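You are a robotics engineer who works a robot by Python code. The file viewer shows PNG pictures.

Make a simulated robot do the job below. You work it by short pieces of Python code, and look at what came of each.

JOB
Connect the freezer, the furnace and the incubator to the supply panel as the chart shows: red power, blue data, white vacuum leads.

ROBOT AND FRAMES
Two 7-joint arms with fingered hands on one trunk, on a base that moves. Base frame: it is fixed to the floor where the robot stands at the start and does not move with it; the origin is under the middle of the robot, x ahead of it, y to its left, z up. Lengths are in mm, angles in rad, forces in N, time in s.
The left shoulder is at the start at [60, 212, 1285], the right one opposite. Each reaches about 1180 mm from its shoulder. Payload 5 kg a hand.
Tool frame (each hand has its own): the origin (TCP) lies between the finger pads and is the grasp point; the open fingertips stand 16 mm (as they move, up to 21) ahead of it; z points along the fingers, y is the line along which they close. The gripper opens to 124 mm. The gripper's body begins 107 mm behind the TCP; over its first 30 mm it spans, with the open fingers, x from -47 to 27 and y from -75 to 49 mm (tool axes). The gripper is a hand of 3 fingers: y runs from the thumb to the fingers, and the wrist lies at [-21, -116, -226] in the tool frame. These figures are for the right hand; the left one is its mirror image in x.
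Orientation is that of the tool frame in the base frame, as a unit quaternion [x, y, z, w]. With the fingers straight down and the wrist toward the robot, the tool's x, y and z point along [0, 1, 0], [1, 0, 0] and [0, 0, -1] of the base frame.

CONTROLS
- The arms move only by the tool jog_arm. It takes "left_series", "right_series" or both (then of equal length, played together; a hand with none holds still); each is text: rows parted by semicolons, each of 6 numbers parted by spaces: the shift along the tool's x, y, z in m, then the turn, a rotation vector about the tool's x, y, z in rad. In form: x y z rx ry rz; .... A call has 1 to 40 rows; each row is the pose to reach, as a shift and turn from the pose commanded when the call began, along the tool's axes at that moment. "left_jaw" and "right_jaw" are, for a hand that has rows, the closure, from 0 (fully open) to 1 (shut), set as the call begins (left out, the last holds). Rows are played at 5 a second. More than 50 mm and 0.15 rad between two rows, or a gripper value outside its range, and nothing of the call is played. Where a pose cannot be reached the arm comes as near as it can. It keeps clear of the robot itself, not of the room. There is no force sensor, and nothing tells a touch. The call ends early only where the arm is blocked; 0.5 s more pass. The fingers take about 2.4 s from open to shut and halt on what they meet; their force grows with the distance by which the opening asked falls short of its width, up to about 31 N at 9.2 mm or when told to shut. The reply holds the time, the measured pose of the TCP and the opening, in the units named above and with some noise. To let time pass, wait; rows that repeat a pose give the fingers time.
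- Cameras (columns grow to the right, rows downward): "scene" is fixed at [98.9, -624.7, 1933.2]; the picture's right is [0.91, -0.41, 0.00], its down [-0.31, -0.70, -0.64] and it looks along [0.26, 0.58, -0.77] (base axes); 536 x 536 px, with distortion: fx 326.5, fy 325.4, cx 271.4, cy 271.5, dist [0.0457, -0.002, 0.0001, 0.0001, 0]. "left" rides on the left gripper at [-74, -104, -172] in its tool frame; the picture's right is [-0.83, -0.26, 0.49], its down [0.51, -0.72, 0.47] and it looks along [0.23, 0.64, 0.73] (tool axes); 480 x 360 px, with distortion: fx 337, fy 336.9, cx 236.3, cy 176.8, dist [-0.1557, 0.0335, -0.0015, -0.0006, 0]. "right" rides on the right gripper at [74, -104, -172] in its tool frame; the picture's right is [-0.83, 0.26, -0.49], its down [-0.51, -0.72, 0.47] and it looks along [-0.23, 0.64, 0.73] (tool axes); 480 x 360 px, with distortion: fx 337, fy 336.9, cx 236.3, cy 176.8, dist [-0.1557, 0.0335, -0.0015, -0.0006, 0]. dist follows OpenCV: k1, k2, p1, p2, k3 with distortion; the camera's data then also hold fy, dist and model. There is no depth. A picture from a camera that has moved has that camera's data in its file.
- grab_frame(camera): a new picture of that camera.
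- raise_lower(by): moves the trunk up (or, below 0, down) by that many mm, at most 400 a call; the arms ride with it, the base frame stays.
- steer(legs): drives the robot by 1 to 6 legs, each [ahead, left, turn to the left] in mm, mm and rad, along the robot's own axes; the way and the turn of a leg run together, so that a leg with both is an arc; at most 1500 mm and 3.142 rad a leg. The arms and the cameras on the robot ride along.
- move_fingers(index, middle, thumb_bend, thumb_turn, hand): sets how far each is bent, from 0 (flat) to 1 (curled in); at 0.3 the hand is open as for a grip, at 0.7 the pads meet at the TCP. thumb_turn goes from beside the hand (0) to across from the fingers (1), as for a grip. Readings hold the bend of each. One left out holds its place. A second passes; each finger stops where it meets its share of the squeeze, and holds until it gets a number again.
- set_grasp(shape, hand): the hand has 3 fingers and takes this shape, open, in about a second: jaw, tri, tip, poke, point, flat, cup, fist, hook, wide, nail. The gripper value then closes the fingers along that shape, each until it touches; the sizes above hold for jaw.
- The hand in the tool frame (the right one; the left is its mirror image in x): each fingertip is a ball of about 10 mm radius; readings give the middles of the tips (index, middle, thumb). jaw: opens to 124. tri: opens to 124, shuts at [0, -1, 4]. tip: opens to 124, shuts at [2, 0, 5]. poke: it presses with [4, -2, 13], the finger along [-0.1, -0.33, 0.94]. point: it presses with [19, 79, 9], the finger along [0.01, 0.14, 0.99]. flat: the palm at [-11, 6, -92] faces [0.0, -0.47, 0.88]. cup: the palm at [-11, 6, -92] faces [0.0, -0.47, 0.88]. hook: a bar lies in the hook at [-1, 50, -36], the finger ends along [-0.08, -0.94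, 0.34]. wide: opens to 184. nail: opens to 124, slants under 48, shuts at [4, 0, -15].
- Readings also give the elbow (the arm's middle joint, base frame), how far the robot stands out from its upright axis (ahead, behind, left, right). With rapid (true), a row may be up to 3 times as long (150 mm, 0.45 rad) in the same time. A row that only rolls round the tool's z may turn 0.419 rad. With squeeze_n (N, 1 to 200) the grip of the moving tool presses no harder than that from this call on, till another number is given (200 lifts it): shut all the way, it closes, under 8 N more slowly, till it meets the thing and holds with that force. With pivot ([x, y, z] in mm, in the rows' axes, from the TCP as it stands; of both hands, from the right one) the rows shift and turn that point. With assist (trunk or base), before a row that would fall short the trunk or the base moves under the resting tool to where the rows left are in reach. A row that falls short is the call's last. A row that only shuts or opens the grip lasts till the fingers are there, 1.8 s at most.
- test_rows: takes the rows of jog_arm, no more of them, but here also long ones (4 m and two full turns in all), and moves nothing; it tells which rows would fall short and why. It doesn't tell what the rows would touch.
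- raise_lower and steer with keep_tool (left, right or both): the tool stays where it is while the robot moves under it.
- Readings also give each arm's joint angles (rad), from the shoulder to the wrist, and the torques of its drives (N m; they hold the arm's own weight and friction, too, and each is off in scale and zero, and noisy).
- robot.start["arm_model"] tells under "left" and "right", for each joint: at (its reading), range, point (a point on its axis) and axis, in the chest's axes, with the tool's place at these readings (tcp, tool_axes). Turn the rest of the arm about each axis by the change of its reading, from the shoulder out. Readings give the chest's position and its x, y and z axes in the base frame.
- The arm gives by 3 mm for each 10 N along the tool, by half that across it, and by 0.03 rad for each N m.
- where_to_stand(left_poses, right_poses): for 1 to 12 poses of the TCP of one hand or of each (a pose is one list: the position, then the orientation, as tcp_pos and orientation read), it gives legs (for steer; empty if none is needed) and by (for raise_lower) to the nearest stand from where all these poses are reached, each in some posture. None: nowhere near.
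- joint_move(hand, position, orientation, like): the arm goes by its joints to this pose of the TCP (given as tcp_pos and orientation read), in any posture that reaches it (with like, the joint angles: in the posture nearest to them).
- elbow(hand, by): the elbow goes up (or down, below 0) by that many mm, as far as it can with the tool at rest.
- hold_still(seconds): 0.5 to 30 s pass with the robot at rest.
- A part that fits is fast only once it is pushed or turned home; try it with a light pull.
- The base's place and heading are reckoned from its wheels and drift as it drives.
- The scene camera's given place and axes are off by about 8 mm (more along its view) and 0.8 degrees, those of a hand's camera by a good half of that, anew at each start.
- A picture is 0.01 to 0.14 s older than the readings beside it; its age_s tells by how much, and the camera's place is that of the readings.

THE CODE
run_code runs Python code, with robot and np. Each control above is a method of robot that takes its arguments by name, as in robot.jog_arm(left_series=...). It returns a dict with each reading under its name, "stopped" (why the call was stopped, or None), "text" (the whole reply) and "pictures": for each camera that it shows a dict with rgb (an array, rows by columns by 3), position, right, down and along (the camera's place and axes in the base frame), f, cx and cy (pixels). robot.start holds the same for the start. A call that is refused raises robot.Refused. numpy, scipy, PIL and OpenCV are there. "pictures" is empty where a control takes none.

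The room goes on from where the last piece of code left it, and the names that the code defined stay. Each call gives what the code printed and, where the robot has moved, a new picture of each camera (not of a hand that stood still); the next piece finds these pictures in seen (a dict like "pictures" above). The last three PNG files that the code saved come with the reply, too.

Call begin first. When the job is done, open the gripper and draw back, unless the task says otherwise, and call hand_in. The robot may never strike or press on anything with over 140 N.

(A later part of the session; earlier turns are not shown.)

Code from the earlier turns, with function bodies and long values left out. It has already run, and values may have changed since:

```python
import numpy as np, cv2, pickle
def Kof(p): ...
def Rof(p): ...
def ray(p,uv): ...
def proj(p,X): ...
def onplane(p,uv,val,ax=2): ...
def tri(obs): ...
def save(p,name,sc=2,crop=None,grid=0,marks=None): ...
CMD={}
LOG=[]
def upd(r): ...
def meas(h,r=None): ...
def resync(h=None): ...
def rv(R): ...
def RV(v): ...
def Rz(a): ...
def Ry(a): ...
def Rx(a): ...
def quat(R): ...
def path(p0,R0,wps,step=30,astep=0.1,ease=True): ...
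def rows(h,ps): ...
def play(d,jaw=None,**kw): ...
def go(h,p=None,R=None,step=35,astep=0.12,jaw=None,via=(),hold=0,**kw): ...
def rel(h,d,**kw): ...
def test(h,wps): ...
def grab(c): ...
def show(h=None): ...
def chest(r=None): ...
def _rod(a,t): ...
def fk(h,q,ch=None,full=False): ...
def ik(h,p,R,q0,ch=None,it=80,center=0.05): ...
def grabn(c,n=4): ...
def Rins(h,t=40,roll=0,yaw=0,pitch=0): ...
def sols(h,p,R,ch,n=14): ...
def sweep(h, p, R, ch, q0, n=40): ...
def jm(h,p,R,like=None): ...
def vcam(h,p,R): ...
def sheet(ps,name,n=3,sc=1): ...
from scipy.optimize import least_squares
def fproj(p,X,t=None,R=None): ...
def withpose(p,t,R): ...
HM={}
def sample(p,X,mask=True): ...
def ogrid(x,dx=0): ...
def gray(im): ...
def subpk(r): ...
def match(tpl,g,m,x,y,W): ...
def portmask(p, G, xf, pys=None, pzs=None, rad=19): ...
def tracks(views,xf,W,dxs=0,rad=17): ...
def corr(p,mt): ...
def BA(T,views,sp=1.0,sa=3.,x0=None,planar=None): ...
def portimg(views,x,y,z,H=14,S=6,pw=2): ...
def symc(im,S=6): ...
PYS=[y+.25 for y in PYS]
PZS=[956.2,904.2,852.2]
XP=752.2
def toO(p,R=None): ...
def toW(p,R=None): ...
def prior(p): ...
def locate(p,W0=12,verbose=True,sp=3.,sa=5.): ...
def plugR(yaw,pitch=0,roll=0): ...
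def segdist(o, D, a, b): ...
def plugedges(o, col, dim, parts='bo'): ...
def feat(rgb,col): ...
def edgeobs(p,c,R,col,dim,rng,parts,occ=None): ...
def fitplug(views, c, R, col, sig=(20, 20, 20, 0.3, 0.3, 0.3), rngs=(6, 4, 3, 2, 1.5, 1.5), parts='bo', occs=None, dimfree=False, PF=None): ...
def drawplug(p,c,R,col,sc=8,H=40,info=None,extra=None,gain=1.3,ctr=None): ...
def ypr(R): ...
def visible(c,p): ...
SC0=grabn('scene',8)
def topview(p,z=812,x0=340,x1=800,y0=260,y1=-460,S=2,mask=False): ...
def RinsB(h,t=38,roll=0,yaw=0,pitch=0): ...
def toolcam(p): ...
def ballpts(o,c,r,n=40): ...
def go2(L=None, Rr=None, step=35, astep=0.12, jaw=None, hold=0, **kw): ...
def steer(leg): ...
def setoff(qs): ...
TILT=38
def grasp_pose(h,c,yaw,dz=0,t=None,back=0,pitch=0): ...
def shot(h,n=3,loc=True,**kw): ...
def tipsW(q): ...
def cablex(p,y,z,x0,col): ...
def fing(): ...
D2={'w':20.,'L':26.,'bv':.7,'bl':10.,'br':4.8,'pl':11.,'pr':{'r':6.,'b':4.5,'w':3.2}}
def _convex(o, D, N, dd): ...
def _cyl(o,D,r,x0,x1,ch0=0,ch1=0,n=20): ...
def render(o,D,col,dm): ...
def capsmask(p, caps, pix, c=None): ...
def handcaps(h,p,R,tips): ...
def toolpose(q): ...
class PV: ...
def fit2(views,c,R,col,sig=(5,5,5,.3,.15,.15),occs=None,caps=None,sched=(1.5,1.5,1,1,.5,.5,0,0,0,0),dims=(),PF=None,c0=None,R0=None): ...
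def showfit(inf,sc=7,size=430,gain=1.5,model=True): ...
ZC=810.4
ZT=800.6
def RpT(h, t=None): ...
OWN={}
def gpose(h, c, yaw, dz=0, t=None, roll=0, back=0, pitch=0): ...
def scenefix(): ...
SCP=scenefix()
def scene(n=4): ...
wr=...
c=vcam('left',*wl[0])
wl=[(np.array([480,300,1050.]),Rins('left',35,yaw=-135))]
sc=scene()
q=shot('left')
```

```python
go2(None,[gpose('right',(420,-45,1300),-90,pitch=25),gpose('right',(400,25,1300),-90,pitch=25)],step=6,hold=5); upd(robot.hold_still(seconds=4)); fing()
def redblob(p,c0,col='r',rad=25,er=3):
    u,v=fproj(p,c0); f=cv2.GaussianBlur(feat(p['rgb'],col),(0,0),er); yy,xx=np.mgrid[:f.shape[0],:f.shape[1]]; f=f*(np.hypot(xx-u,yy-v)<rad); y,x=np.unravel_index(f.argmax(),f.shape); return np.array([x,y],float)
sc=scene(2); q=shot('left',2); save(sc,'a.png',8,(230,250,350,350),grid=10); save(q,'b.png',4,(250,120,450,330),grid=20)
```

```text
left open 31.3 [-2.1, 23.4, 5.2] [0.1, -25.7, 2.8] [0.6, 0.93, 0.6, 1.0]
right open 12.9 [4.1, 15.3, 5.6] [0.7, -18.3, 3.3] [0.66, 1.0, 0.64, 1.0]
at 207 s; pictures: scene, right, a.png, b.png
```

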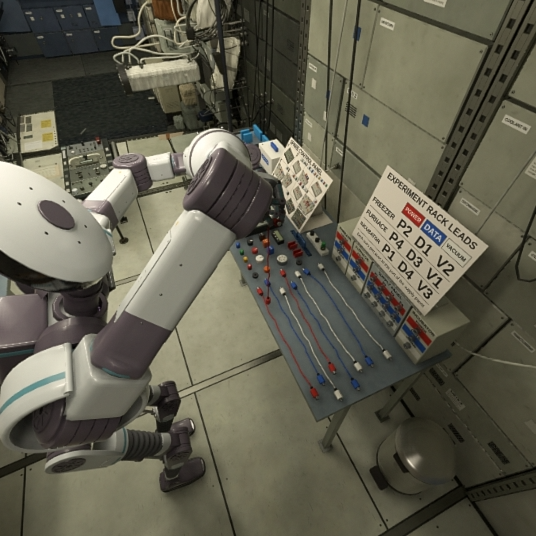

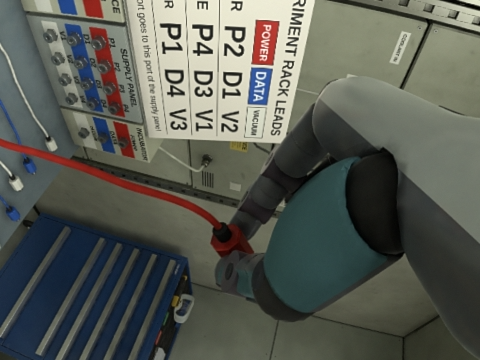

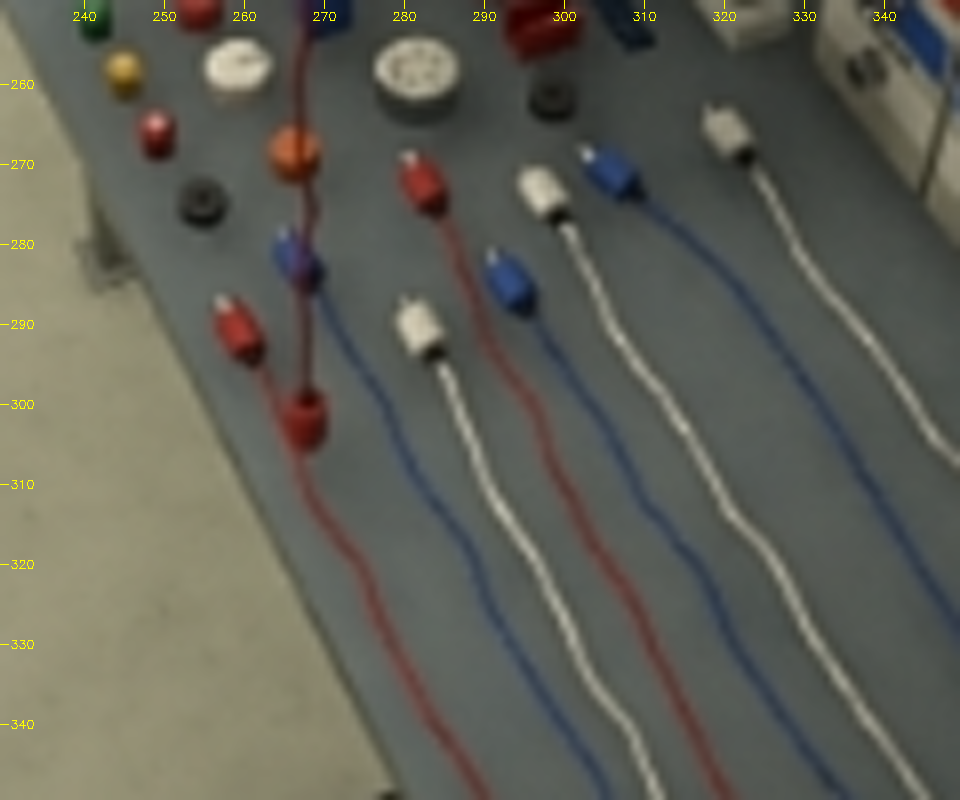

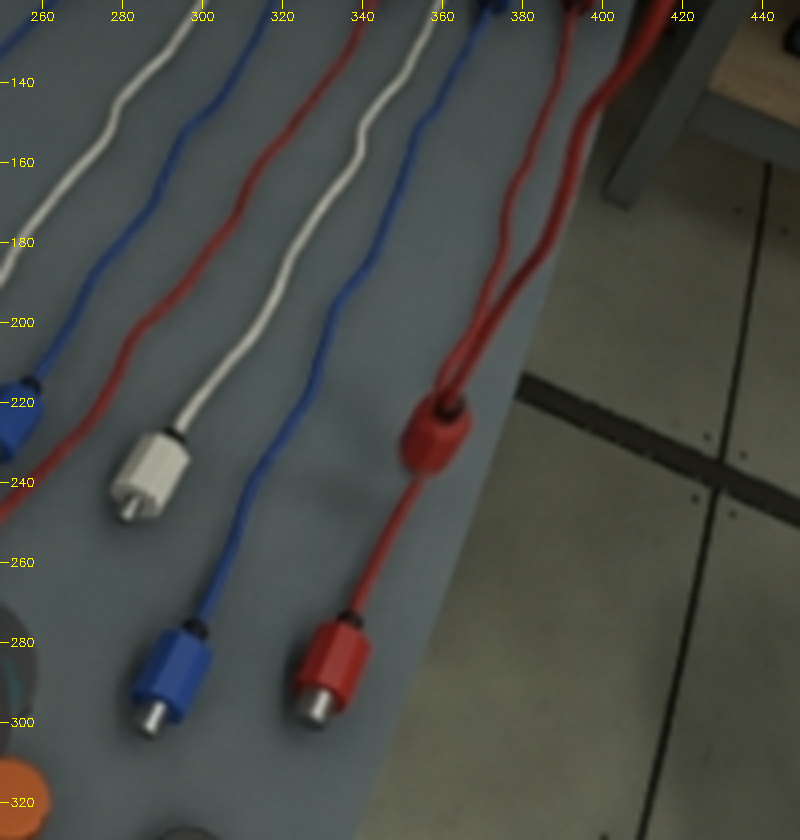

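```python
X,e=tri([(sc,(267.3,302)),(q,(358,228))]); print(X,e)
hand=np.array([400,25,1300.]); tgt=np.array([406,108,ZT+23+6]); d=tgt-X; print(d)
h1=hand+d
go2(None,[gpose('right',h1+[0,0,6],-90,pitch=25)],step=4,hold=3); upd(robot.hold_still(seconds=3))
sc=scene(2); q=shot('left',2)
X,e=tri([(sc,redblob(sc,tgt,rad=6,er=1.5)),(q,redblob(q,tgt,rad=15))]); print(X,e)
save(sc,'a.png',8,(230,250,350,350),grid=10); save(q,'b.png',4,(250,120,450,330),grid=20)
```

```text
[384.124  63.594 844.848] [1.5, 1.5]
[ 21.876  44.406 -15.248]
[417.375 126.396 836.036] [0.3, 0.3]
at 217 s; pictures: scene, right, a.png, b.png
```

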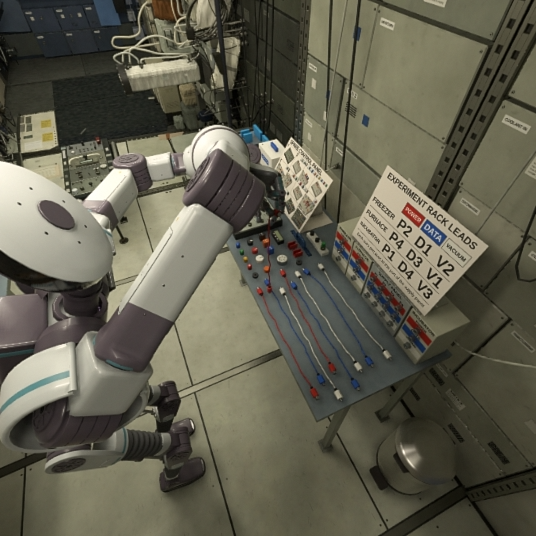

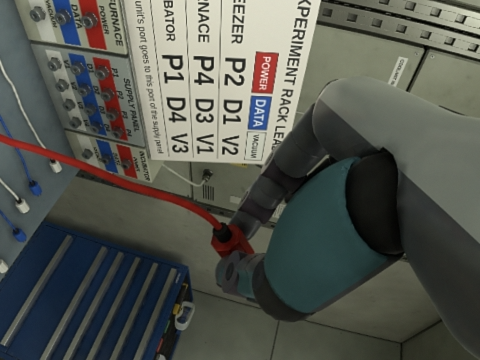

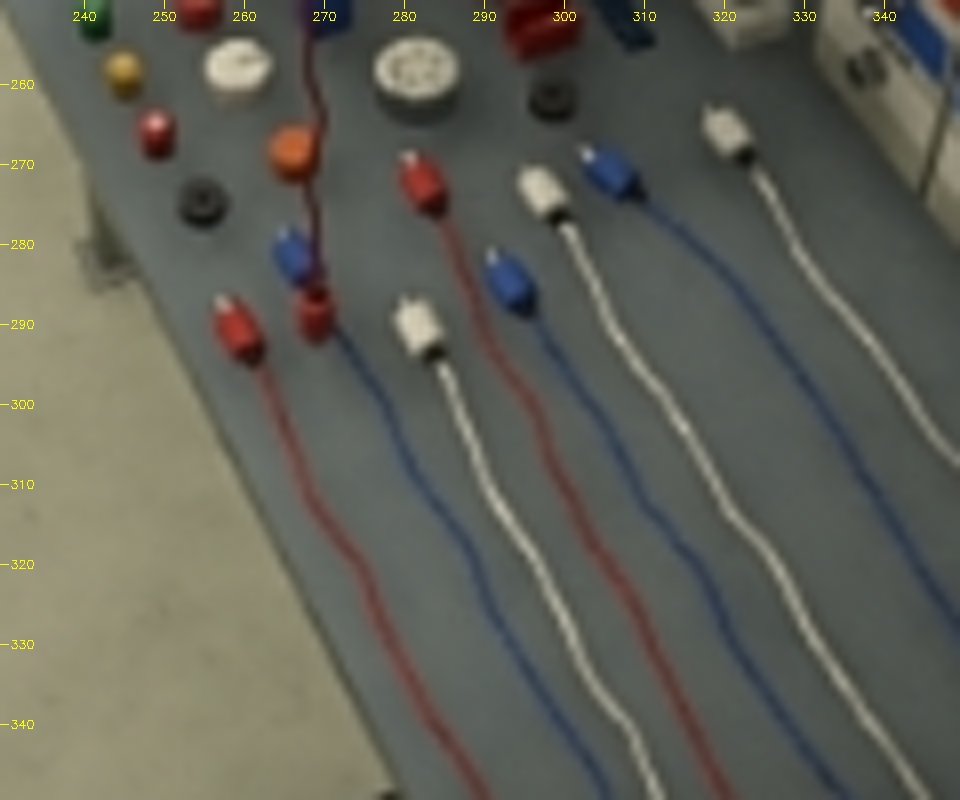

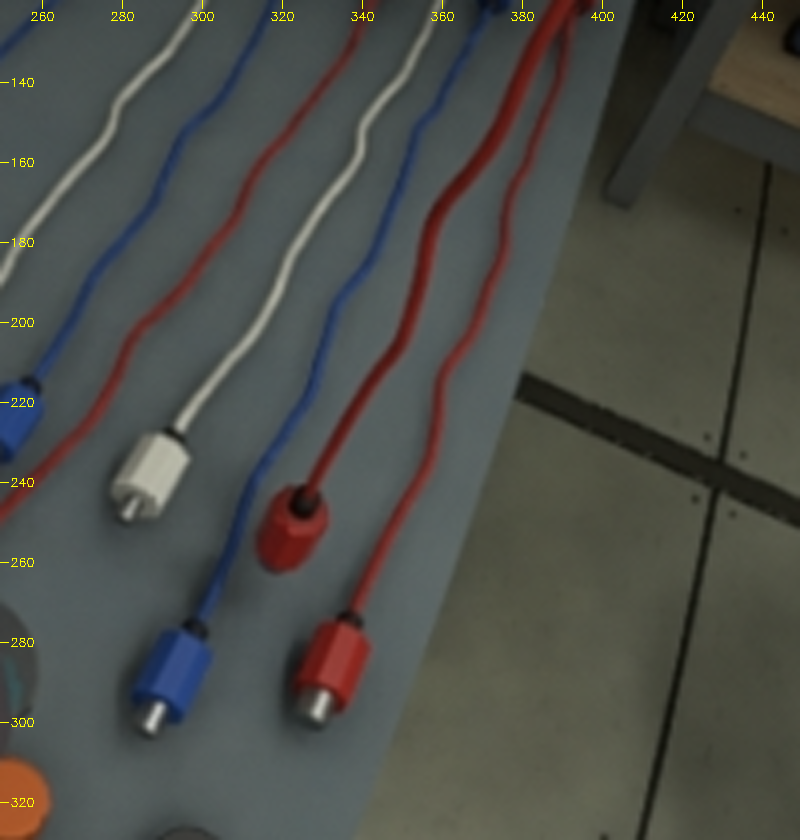

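```python
h2=h1+[-6,4,0]
go2(None,[gpose('right',h2+[0,0,4],-90,pitch=25),gpose('right',h2+[0,0,-14],-90,pitch=25)],step=4,hold=3)
sc=scene(2); q=shot('left',2)
X,e=tri([(sc,redblob(sc,tgt,rad=6,er=1.5)),(q,redblob(q,tgt+[0,10,0],rad=15))]); print(X,e)
if abs(X[0]-407)<12:
    go2(None,[gpose('right',(410,10,1258),-90,pitch=25),gpose('right',(406,-110,1135),-90,pitch=20),gpose('right',(403,-250,975),-90,pitch=10),gpose('right',(401,-345,865),-90,pitch=0)],step=18,hold=3)
fing(); sc=scene(2); q=shot('left',2); save(topview(sc,808),'a.png',1); save(q,'b.png',2)
```

```text
[416.496 127.735 820.389] [1.5, 1.5]
left open 31.3 [-2.1, 23.4, 5.2] [0.1, -25.7, 2.8] [0.6, 0.93, 0.6, 1.0]
right open 12.0 [3.2, 14.3, 5.2] [2.9, -17.7, 3.3] [0.66, 1.0, 0.65, 1.0]
at 231 s; pictures: scene, right, a.png, b.png
```

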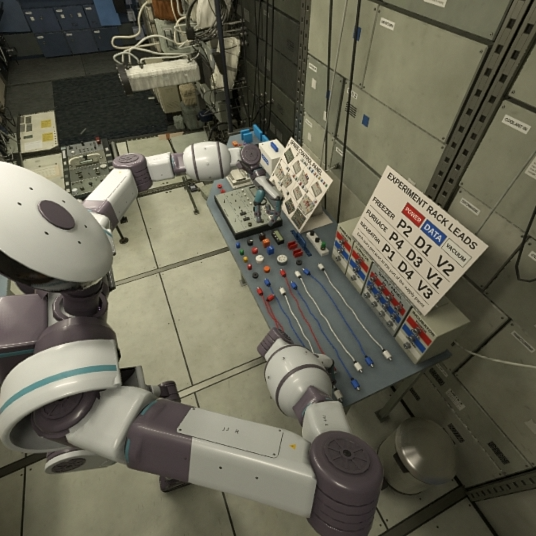

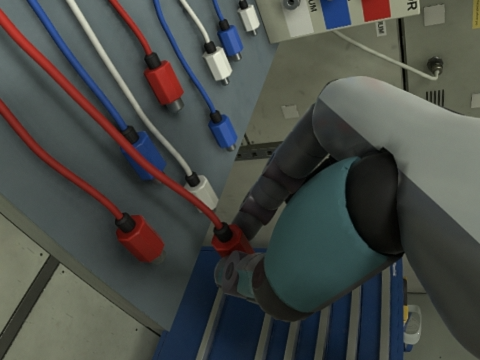

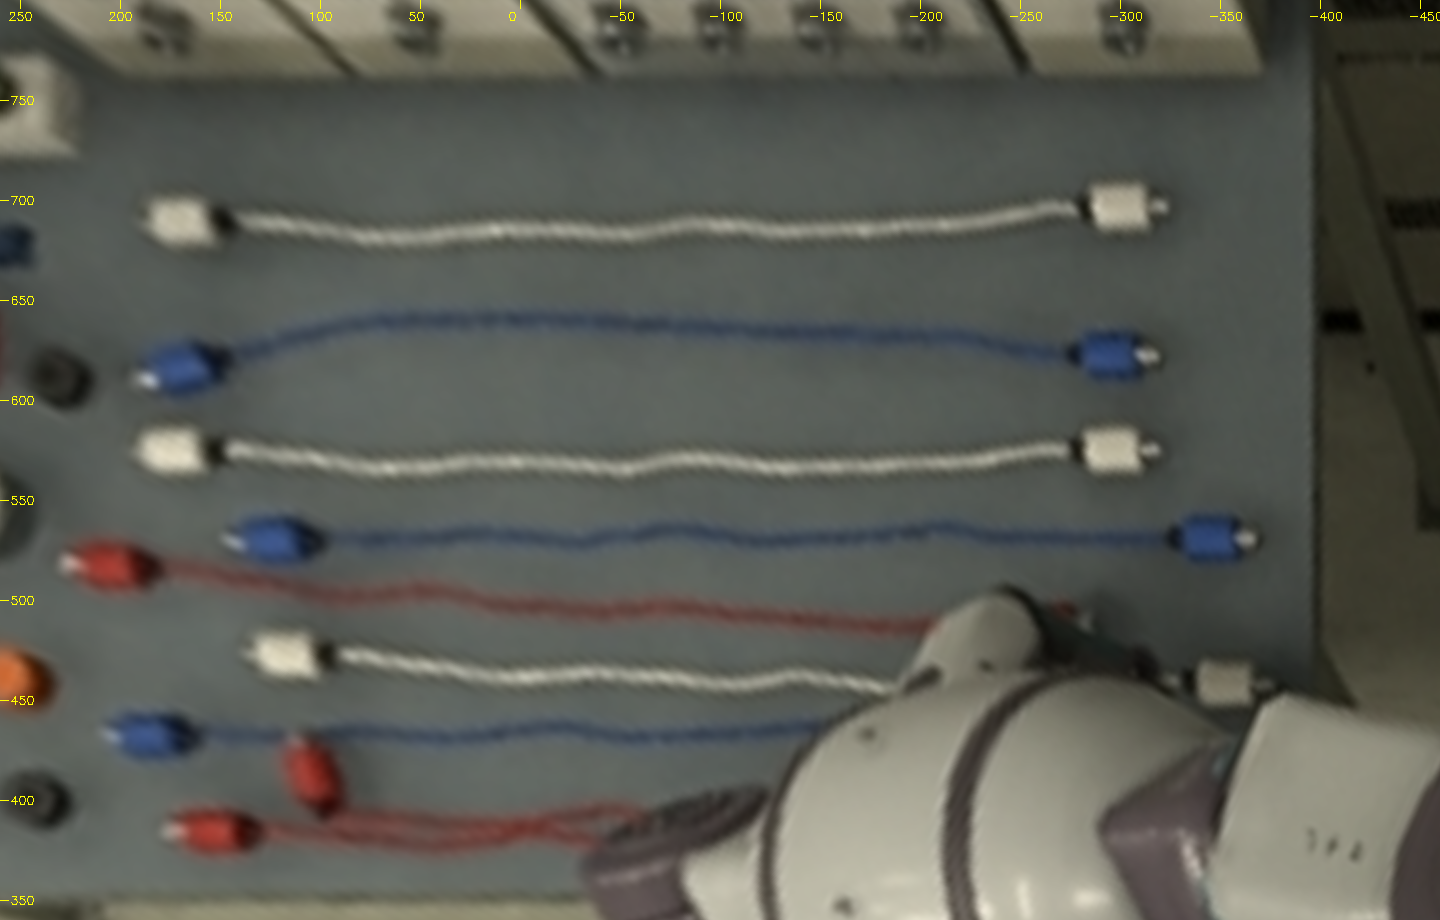

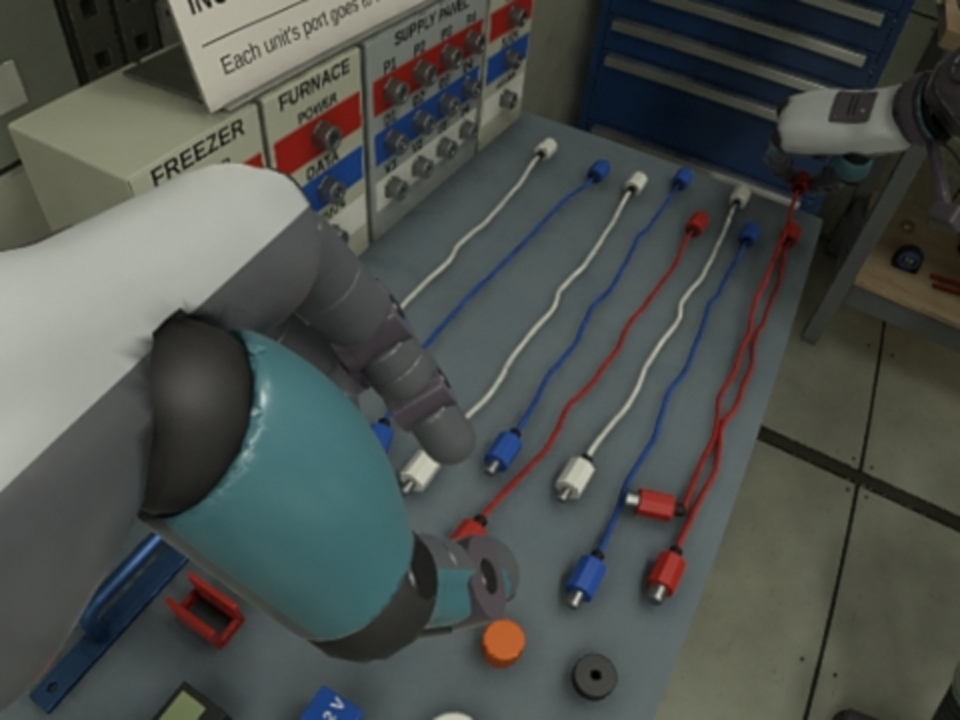

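```python
go2(None,[gpose('right',(403,-378,850),-90),gpose('right',(403,-360,830),-90),gpose('right',(403,-360,815),-90,roll=1)],step=10,hold=3)
go2(None,[CMD['right']],jaw=0.76,hold=4); fing()
go2(None,[gpose('right',(403,-360,860),-90),gpose('right',(560,-330,960),-90)],step=25,hold=2)
sc=scene(3); q=shot('left',2); save(topview(sc,808),'a.png',1); save(q,'b.png',2)
```

```text
left open 31.3 [-2.1, 23.4, 5.2] [0.1, -25.7, 2.8] [0.6, 0.93, 0.6, 1.0]
right open 30.8 [0.2, 25.1, 5.4] [0.2, -25.5, 3.4] [0.59, 0.93, 0.61, 1.0]
at 240 s; pictures: scene, right, a.png, b.png
```

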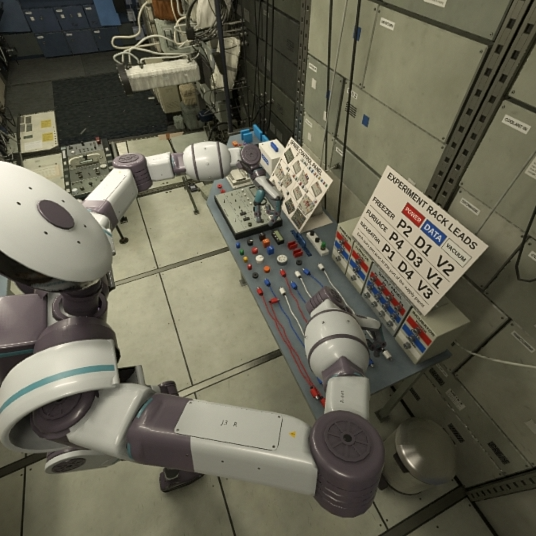

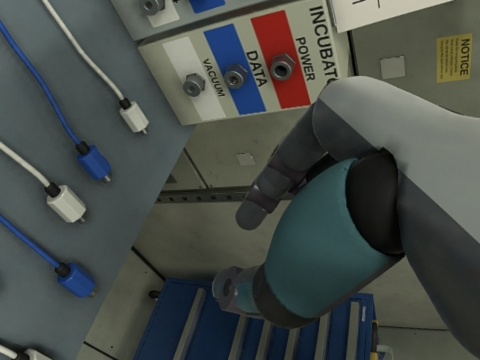

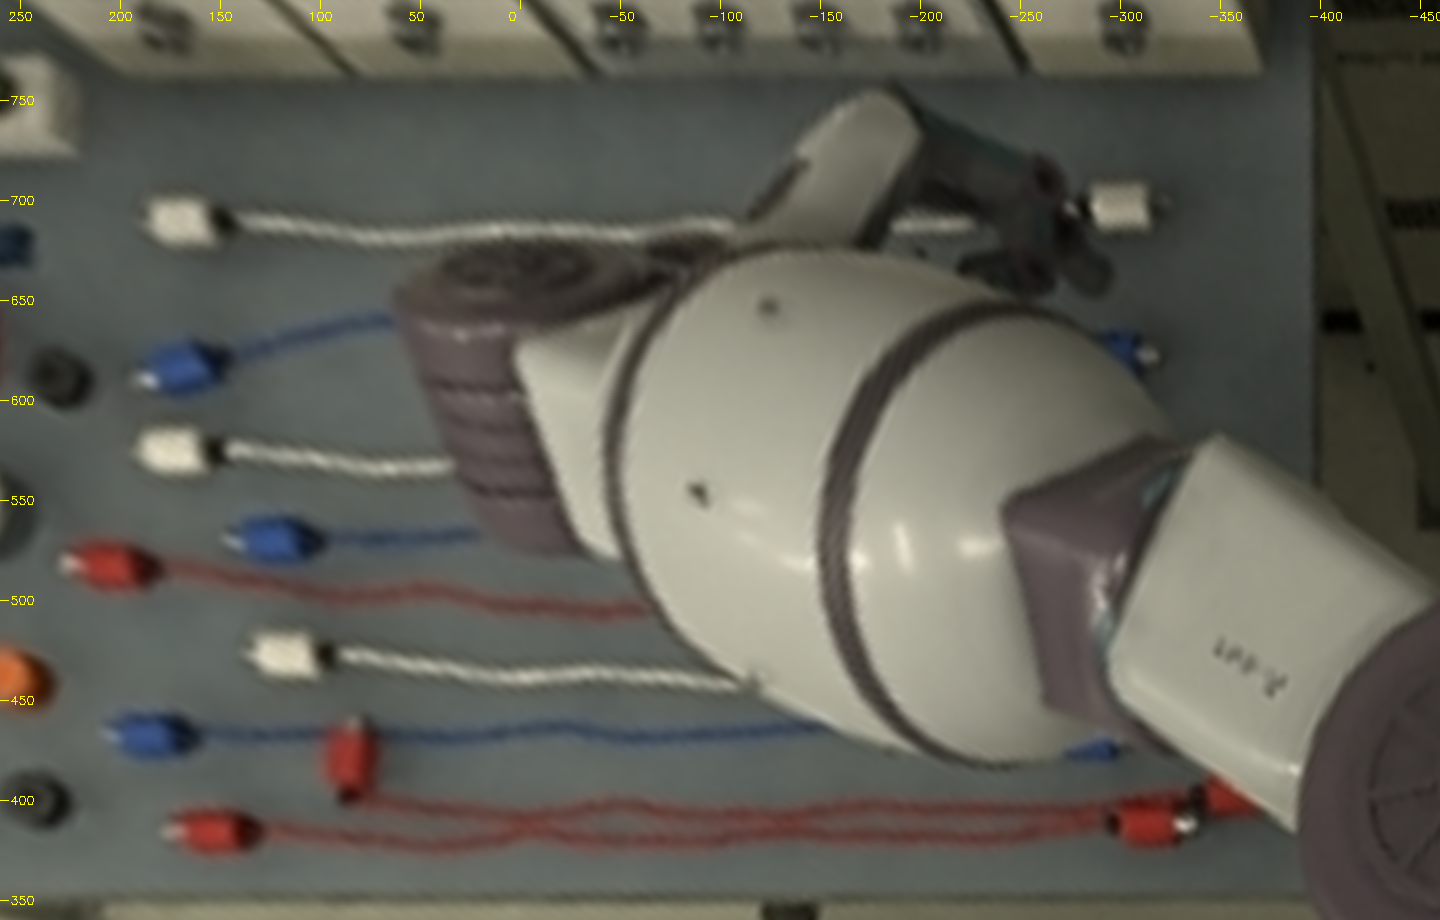

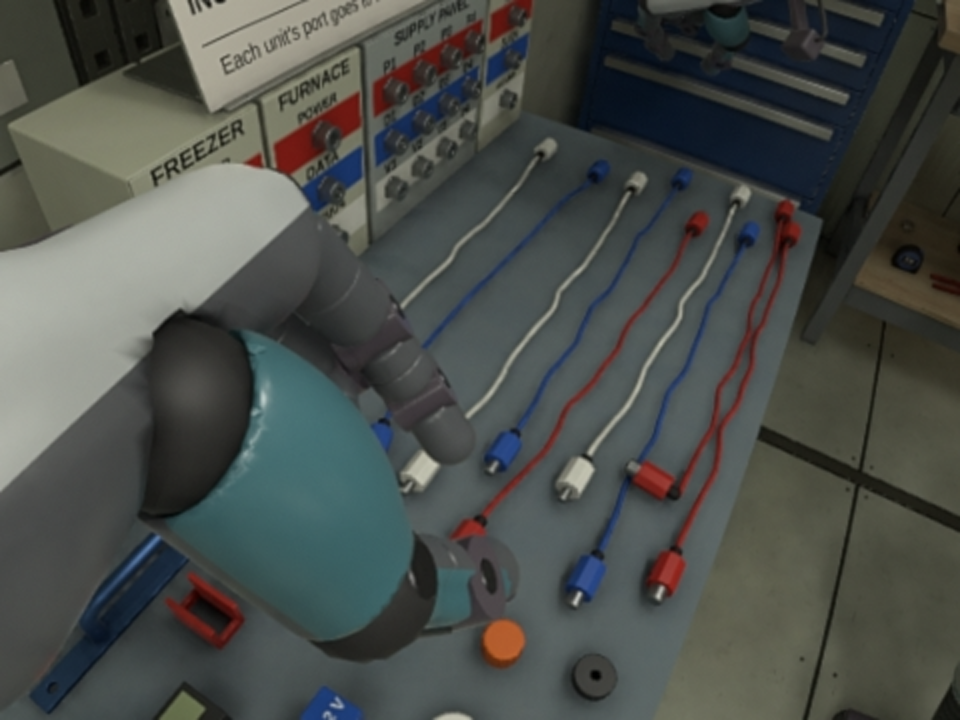

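```python
ROLL=3.
def hover(tg,col,dz=45,jaw=0.76,via=None):
    # tg: {hand:(x,y,yaw)}
    w={h:(via[h] if via and h in via else [])+[gpose(h,(v[0],v[1],ZC),v[2],dz,roll=ROLL)] for h,v in tg.items()}
    ok=go2(w.get('left'),w.get('right'),jaw=jaw,hold=3); return lookplug(tg,col) if ok else None
def lookplug(tg,col,name='a.png'):
    out={}; ims=[]
    for h,v in tg.items():
        q=shot(h); c=np.array([v[0],v[1],ZC]); R=plugR(v[2])
        c1,R1,i1=fitplug([q],c,R,col,sig=(8,8,.3,.1,.02,.15),rngs=(9,6,4,3,2),occs=[HM[h]],parts='b')
        c,R,inf=fit2([q],c1,R1,col,sig=(8,8,.3,.3,.05,.2),occs=[HM[h]],c0=[c1[0],c1[1],ZC],sched=(1.2,1,.5,0,0,0))
        pT,RT=toolpose(q); e=toO(pT)-CMD[h][0]
        print(h,'plug',c.round(1),'ypr',ypr(R),'sg',inf['sg'],'nloc',q['nloc'],'tool-cmd',e.round(1)); out[h]=(c,ypr(R)[0],e); ims.append(showfit(inf,size=400,model=False))
    save(np.hstack(ims),name,1); return out
tg={'left':(689,164.2,91),'right':(695.7,-302.5,-89)}
est=hover(tg,'w',via={'left':[gpose('left',(600,190,980),30),gpose('left',(660,164,900),90)],'right':[gpose('right',(600,-320,950),-90),gpose('right',(660,-302,900),-90)]}); show()
```

```text
left plug [689.3 164.5 810.4] ypr [90.3 -0.2 -1.3] sg [4.9] nloc 10 tool-cmd [ 0.   0.2 -0.3]
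right plug [ 695.9 -302.2  810.4] ypr [-90.1   2.2   0.8] sg [7.6] nloc 10 tool-cmd [1.8 0.1 0.4]
left pos [689.8 162.6 859.2] err [-0.322  0.385 -0.162] aerr [-0.002 -0.001  0.002] open 31.3 q [1.491, 0.52, -1.335, 1.384, 0.237, -1.468, 0.733] elbow [245.6, 339.3, 1099.8]
right pos [ 698.5 -299.9  859.1] err [ 1.516  0.644 -0.385] aerr [-0.    -0.002 -0.002] open 30.8 q [1.897, 0.454, -2.007, 1.363, 0.616, -1.29, 1.079] elbow [298.8, -468.6, 1244.0]
t 247.5 chest [-158.5, -79.4, 1295.1] base [-200.4, -78.7, 0.005]
at 248 s; pictures: scene, right, left, a.png
```

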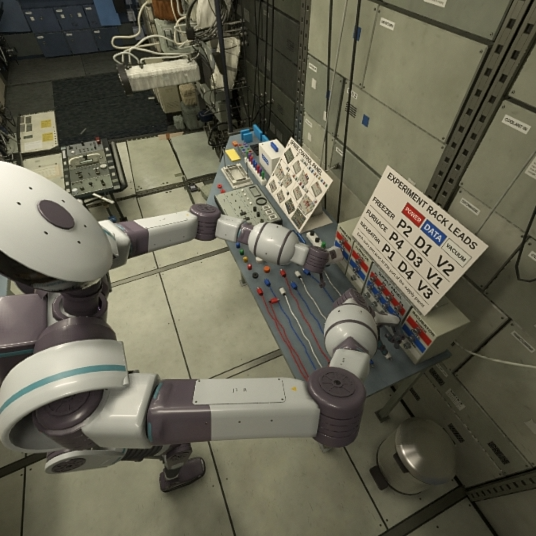

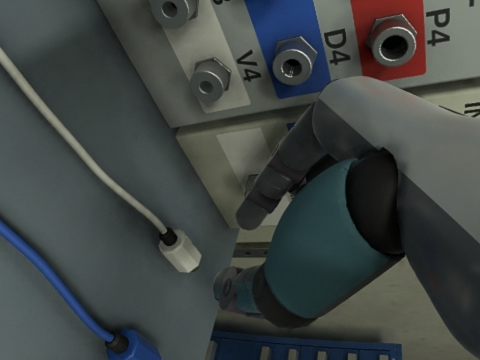

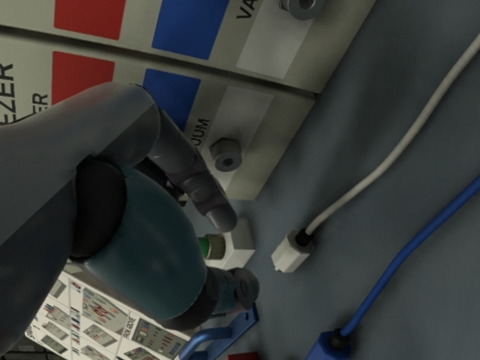

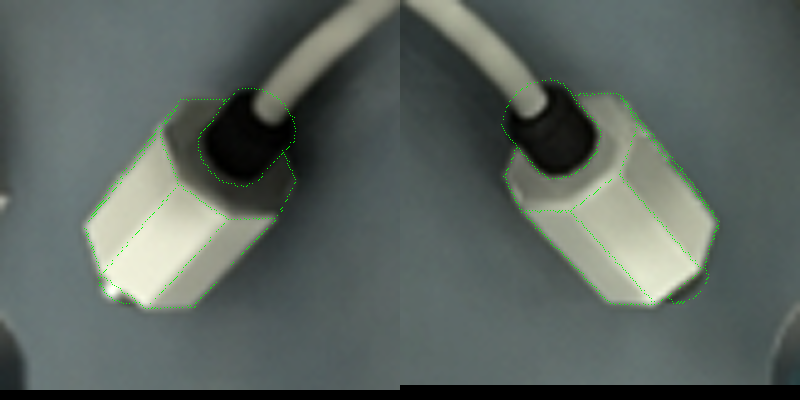

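```python
def inhand(q,col,init=None):
    # plug in the tool frame from the hand's own camera; the pinch fixes its y
    h=q['cam']; p=toolcam(q); tp=np.array(q['rd'][h+'_fingertips']); sg=1 if h=='right' else -1
    Rp=RinsB(h,TILT,roll=ROLL*sg).T; ym=(tp[0,1]+tp[2,1])/2
    c0=np.array([3*sg,ym,7.]) if init is None else init[0]; R1=Rp if init is None else init[1]
    c,R,inf=fit2([p],c0,R1,col,sig=(4,.6,4,.3,.1,.1),occs=[OWN[h]],c0=[c0[0],ym,c0[2]],R0=Rp,sched=(1.5,1.5,1,1,.5,0,0,0))
    print(h,'in hand',c.round(1),'ypr',ypr(Rp.T@R),'tips in plug',((tp[[0,2]]-c)@R).round(1).tolist(),'open',q['rd'][h+'_opening'],'sg',inf['sg'])
    return c,R,inf
def pick(est,col,lift=25,away=8):
    w={h:(np.array([c[0]-e[0]*.7,c[1]-e[1]*.7,ZC]),yaw) for h,(c,yaw,e) in est.items()}
    G=lambda h,dz,dx=0:[gpose(h,w[h][0]+[dx,0,0],w[h][1],dz,roll=ROLL,back=1.)] if h in w else None
    if not go2(G('left',14),G('right',14),step=15): return
    if not go2(G('left',3),G('right',3),step=6,hold=1): return
    go2(G('left',0.),G('right',0.),step=3,jaw=1.0,hold=6); fing()
    go2(G('left',lift,-away),G('right',lift,-away),step=10,hold=3)
    out={}; ims=[]
    for h in w:
        q=shot(h,loc=False); c,R,inf=inhand(q,col); out[h]=(c,R); ims.append(showfit(inf,size=450,gain=1.8))
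    save(np.hstack(ims),'a.png',1); return out
HOLD=pick(est,'w')
```

```text
left open 13.9 [-4.0, 17.0, 4.6] [2.9, -14.9, 3.2] [0.65, 0.99, 0.66, 1.0]
right open 14.4 [4.3, 16.2, 5.0] [-1.3, -16.1, 1.4] [0.65, 1.0, 0.65, 1.0]
left in hand [-1.4  1.2  6.5] ypr [ 3.8  2.1 -0.6] tips in plug [[-2.3, -15.8, 1.6], [-0.9, 18.6, 2.1]] open 14.7 sg [4.3]
right in hand [2.1 0.5 8.5] ypr [ 0.1 -0.6 -0.6] tips in plug [[-1.7, 15.1, 4.4], [-2.6, -19.0, 3.7]] open 16.8 sg [3.9]
at 254 s; pictures: scene, right, left, a.png
```

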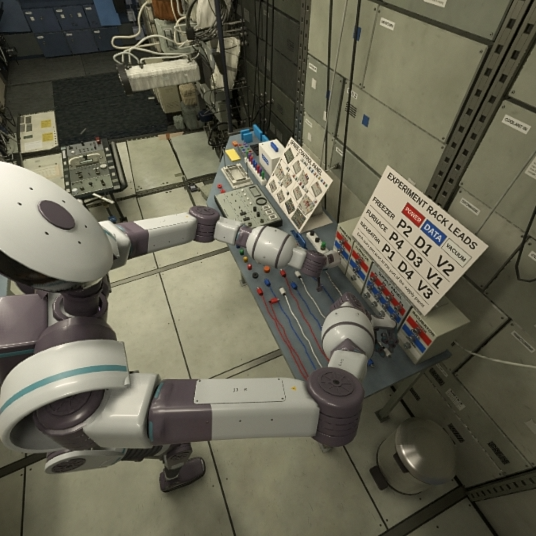

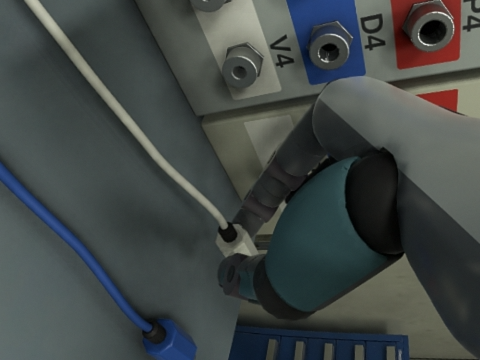

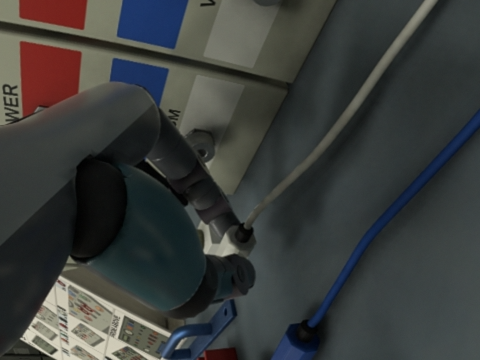

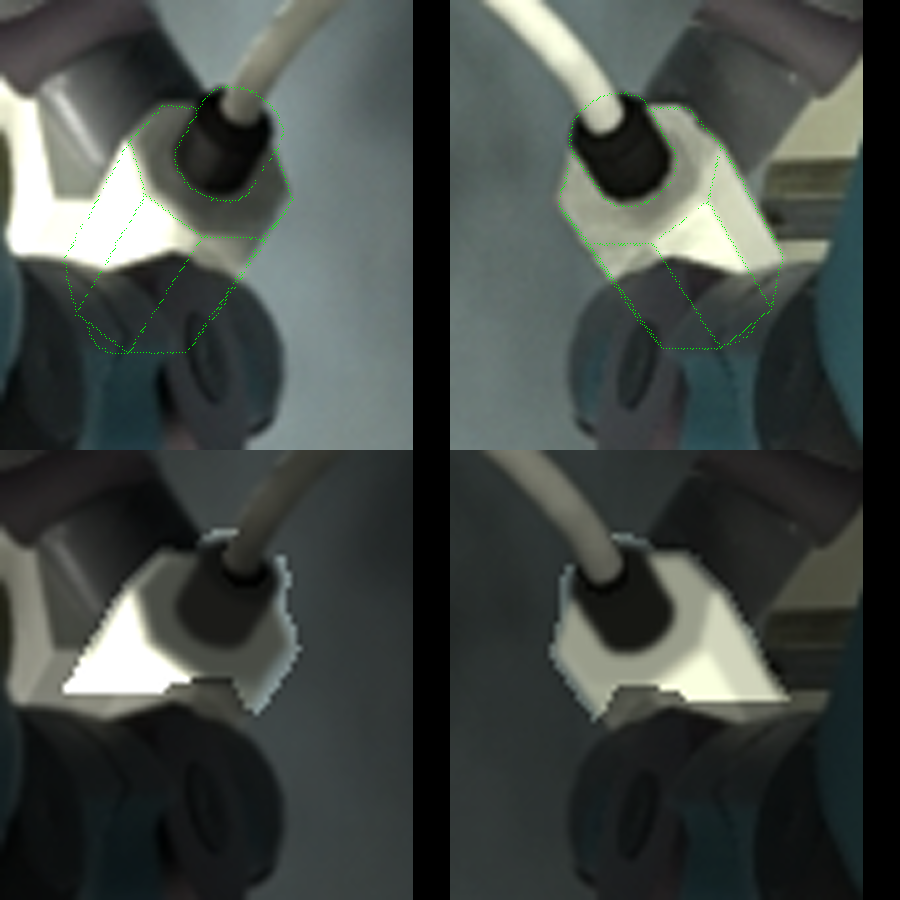

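```python
D2['brs']={'w':4.4,'b':4.7,'r':5.0}
src=open('lib6.py').read().replace("dm=dict(D2); dm['pr']=dict(D2['pr'])\n    def step","dm=dict(D2); dm['pr']=dict(D2['pr']); dm['br']=D2['brs'][col]\n    def step").replace("ch0=1.2","ch0=dm.get('bc',1.6)")
keep=D2; exec(src); D2=keep; D2['bc']=1.6; open('lib6.py','w').write(src)
PORT={}
for k,z in zip('PDV',PZS):
    for nm,y in zip(['fz','fu','1','2','3','4','in'],PYS): PORT[k+nm]=np.array([XP,y,z])
def ppose(h,c,yaw=0,pitch=0,roll=0):
    # tool pose that puts the held plug's centre at c, pin along yaw/pitch
    cT,RT=HOLD[h]; R=plugR(yaw,pitch,roll)@RT.T; return toO(np.array(c,float)-R@cT,R)
for h in HOLD: HOLD[h]=(HOLD[h][0],RinsB(h,TILT,roll=ROLL*(1 if h=='right' else -1)).T)
pL,pR=PORT['Vfz'],PORT['V2']
wl=[ppose('left',(675,155,875),80),ppose('left',(680,146,875),40),ppose('left',(708,pL[1],pL[2]),0)]
wr=[ppose('right',(680,-275,875),-80),ppose('right',(680,-200,875),-40),ppose('right',(708,pR[1],pR[2]),0)]
print(test('left',wl)[:60],test('right',wr)[:60])
go2(wl,wr,step=22,astep=.09,hold=4); fing(); show()
a=shot('left',5); b=shot('right',5); print(a['nloc'],b['nloc'],np.sqrt(np.diag(a['cov'])),np.sqrt(np.diag(b['cov'])))
sheet([a,b],'a.png',2,1.6)
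```

```text
every row is in reach
left fingertips at the last pose, as n every row is in reach
right fingertips at the last pose, as 
left open 15.1 [-2.7, 16.7, 5.0] [-0.2, -16.9, 4.6] [0.65, 1.0, 0.66, 1.0]
right open 15.2 [2.9, 16.6, 4.5] [0.0, -17.3, 3.4] [0.65, 1.0, 0.65, 1.0]
left pos [706.2 146.7 858.5] err [ 0.624 -0.316  0.427] aerr [-0.002 -0.003 -0.002] open 15.1 q [1.587, 0.798, -1.48, 1.293, 2.035, -0.529, -1.723] elbow [194.3, 448.6, 1155.1]
right pos [ 705.9 -121.9  860.5] err [ 0.981 -0.501  0.355] aerr [ 0.003 -0.003 -0.007] open 15.2 q [2.056, 0.443, -2.309, 1.344, 0.4, 0.106, 0.504] elbow [305.0, -470.7, 1303.2]
t 260.4 chest [-160.5, -78.7, 1294.9] base [-200.4, -78.7, 0.005]
25 15 [0.979 0.616 0.876 1.425 1.867 1.73 ] [0.604 0.214 0.543 0.502 2.084 1.37 ]
at 260 s; pictures: scene, right, left, a.png
```

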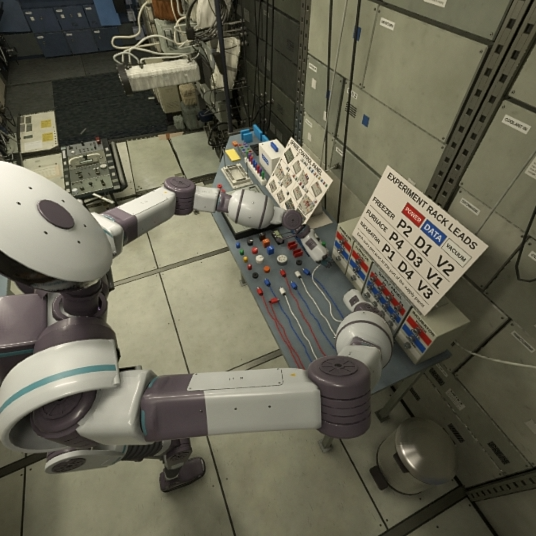

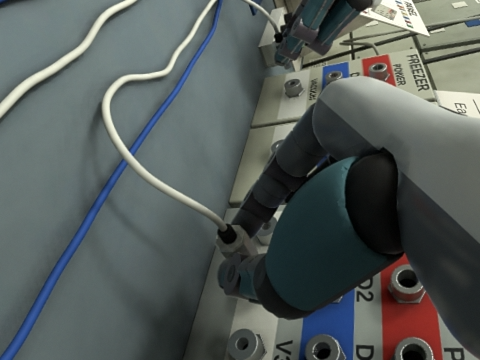

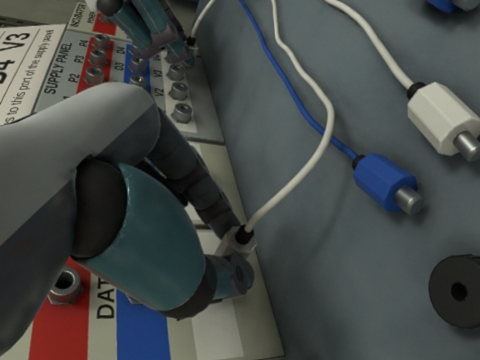

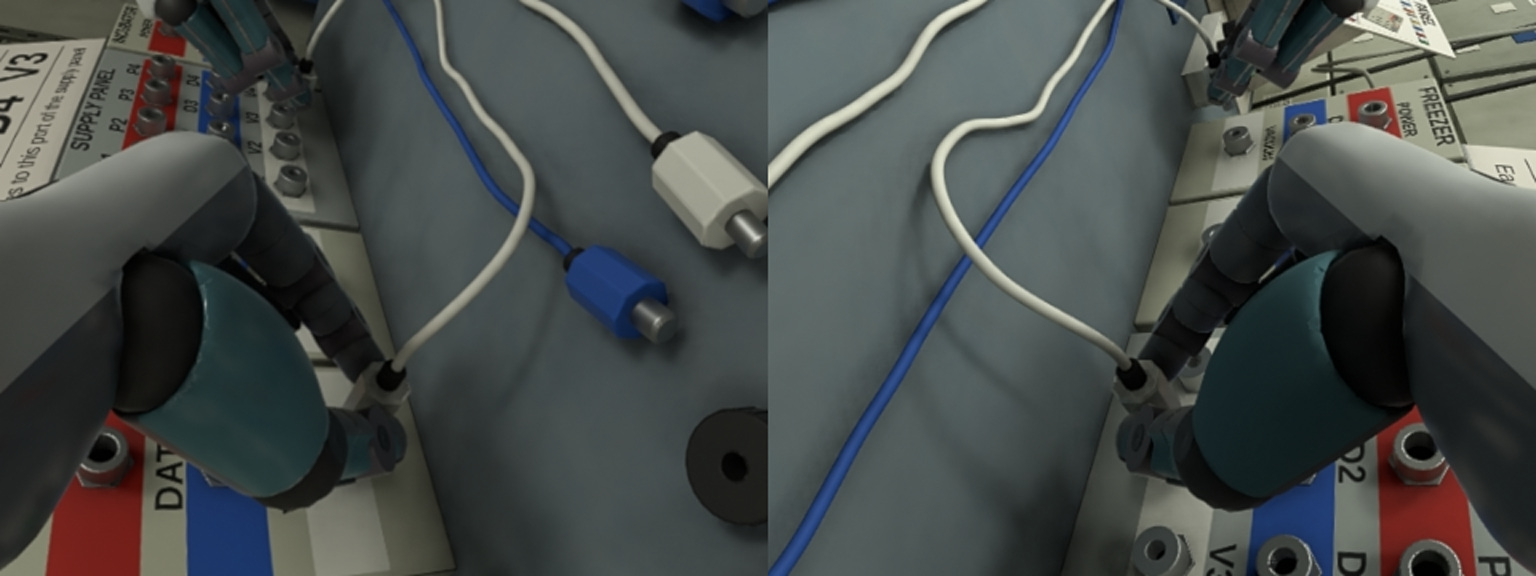

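```python
def portpts(P,col='w',n=24):
    an=np.arange(n)*2*np.pi/n; ring=np.stack([0*an,np.cos(an),np.sin(an)],1); return np.vstack([P+10*ring,P+{'w':3.9,'b':5.1,'r':6.3}[col]*ring[::2]])
def plugW(q):
    pT,RT=toolpose(q); cT,Rp=HOLD[q['cam']]; return pT+RT@cT,RT@Rp
ims=[]
for obs,own,P in [(a,b,pR),(b,a,pL)]:
    c,R=plugW(own); print(c-P,ypr(R)); ims.append(drawplug(obs,c,R,'w',9,35,extra=portpts(P),gain=2,ctr=c+[20,0,0]))
sheet(ims,'a.png',2)
for yaw,pos in [(-30,(680,0,960)),(-45,(680,-20,980)),(-45,(670,0,940)),(-60,(680,-40,1000))]:
    p,R=ppose('left',pos,yaw); c=vcam('left',p,R); d=c['position']-(pR-[15,0,0]); print(yaw,pos,d.round(),np.linalg.norm(d).round(),proj(c,[pR,pR-[45,0,0]]).round().tolist(),test('left',[(p,R)])[:90].replace('\n',' '))
```

```text
[-41.947   0.12    1.674] [-0.5  0.2  0.2]
[-44.399   1.15    0.049] [-0.   0.1 -0.1]
-30 (680, 0, 960) [-146.  299.  198.] 387.0 [[272.0, 257.0], [281.0, 220.0]] every row is in reach left fingertips at the last pose, as now bent (base frame): [[672.0,
-45 (680, -20, 980) [-97. 296. 218.] 380.0 [[300.0, 294.0], [305.0, 253.0]] every row is in reach left fingertips at the last pose, as now bent (base frame): [[669.0,
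-45 (670, 0, 940) [-107.  316.  178.] 378.0 [[258.0, 299.0], [263.0, 258.0]] every row is in reach left fingertips at the last pose, as now bent (base frame): [[659.0,
-60 (680, -40, 1000) [-45. 280. 238.] 370.0 [[337.0, 323.0], [335.0, 278.0]] every row is in reach left fingertips at the last pose, as now bent (base frame): [[667.0,
at 260 s; pictures: scene, a.png
```

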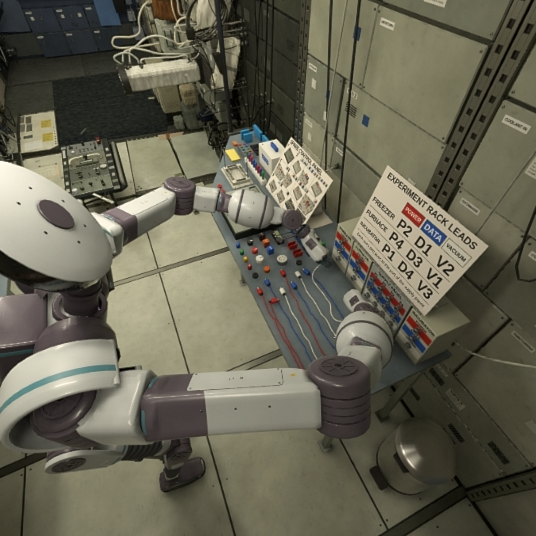

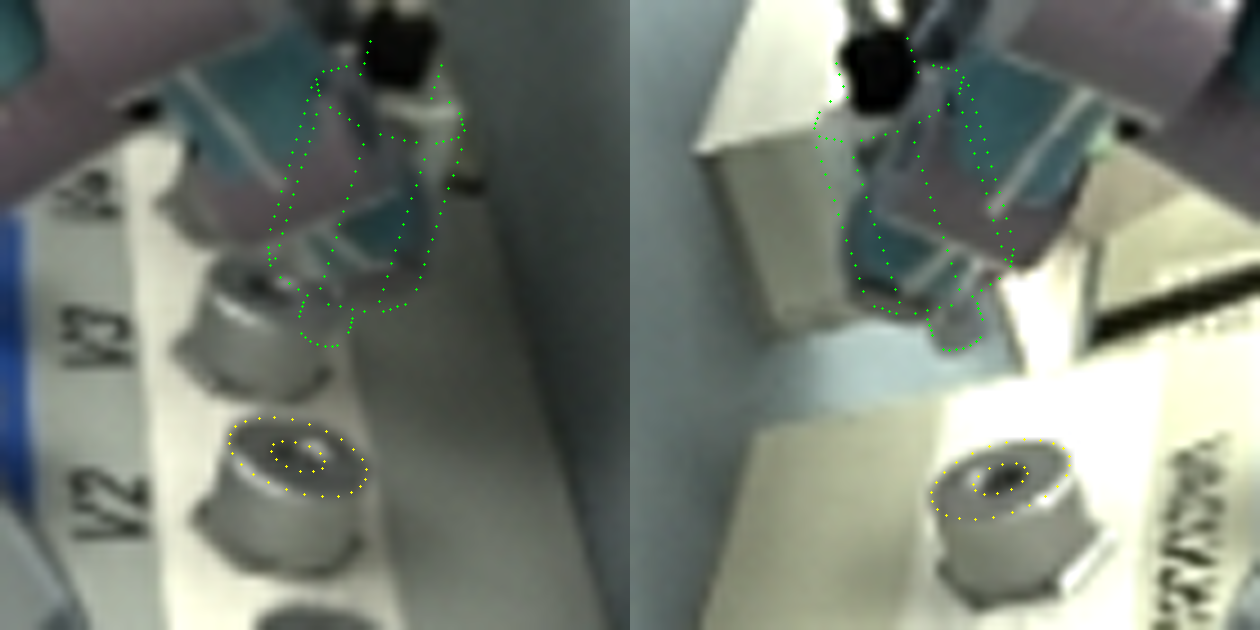

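```python
cu=[p for p in LOG if p['cam']=='left' and p['cmd']['left'][0][2]<822 and abs(p['cmd']['left'][0][1]-60)<8]
print(len(cu)); cu=[locate(p,verbose=False) for p in cu]
ims=[]
for col,c in [('w',(472,112,810.4)),('b',(529,117,810.4))]:
    c=np.array(c); vs=[p for p in cu if visible(c,p)]; vs.sort(key=lambda p:np.linalg.norm(p['position']-c)); vs=vs[:3]; print(len(vs))
    c,R,i1=fitplug(vs,c,plugR(90),col,sig=(8,8,1,.1,.05,.1),rngs=(20,14,9,6,4),parts='b')
    c,R,inf=fit2(vs,c,R,col,dims=('w','L','bv','pl','pr'),sched=(3,3,2,2,1,1,0,0)); print(col,c,ypr(R),inf['sg'],{k:(np.round(v,2) if k!='pr' else round(v[col],2)) for k,v in inf['dm'].items() if k!='brs'}); ims.append(showfit(inf,size=450,model=False))
Wd=max(i.shape[1] for i in ims); save(np.vstack([np.pad(i,((0,0),(0,Wd-i.shape[1]),(0,0))) for i in ims]),'a.png',1)
```

```text
8
3
w [471.862 113.163 811.993] [87.6 -1.2 -0.7] [4.0, 2.5, 11.2] {'w': np.float64(18.87), 'L': np.float64(25.11), 'bv': np.float64(0.66), 'bl': np.float64(10.0), 'br': np.float64(4.4), 'pl': np.float64(9.85), 'pr': np.float64(3.69), 'bc': np.float64(1.6)}
3
b [533.318 118.929 809.584] [90.2  0.1 -0. ] [3.9, 3.5, 4.7] {'w': np.float64(19.21), 'L': np.float64(26.29), 'bv': np.float64(1.37), 'bl': np.float64(10.0), 'br': np.float64(4.7), 'pl': np.float64(8.92), 'pr': np.float64(4.33), 'bc': np.float64(1.6)}
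at 260 s; pictures: a.png
```

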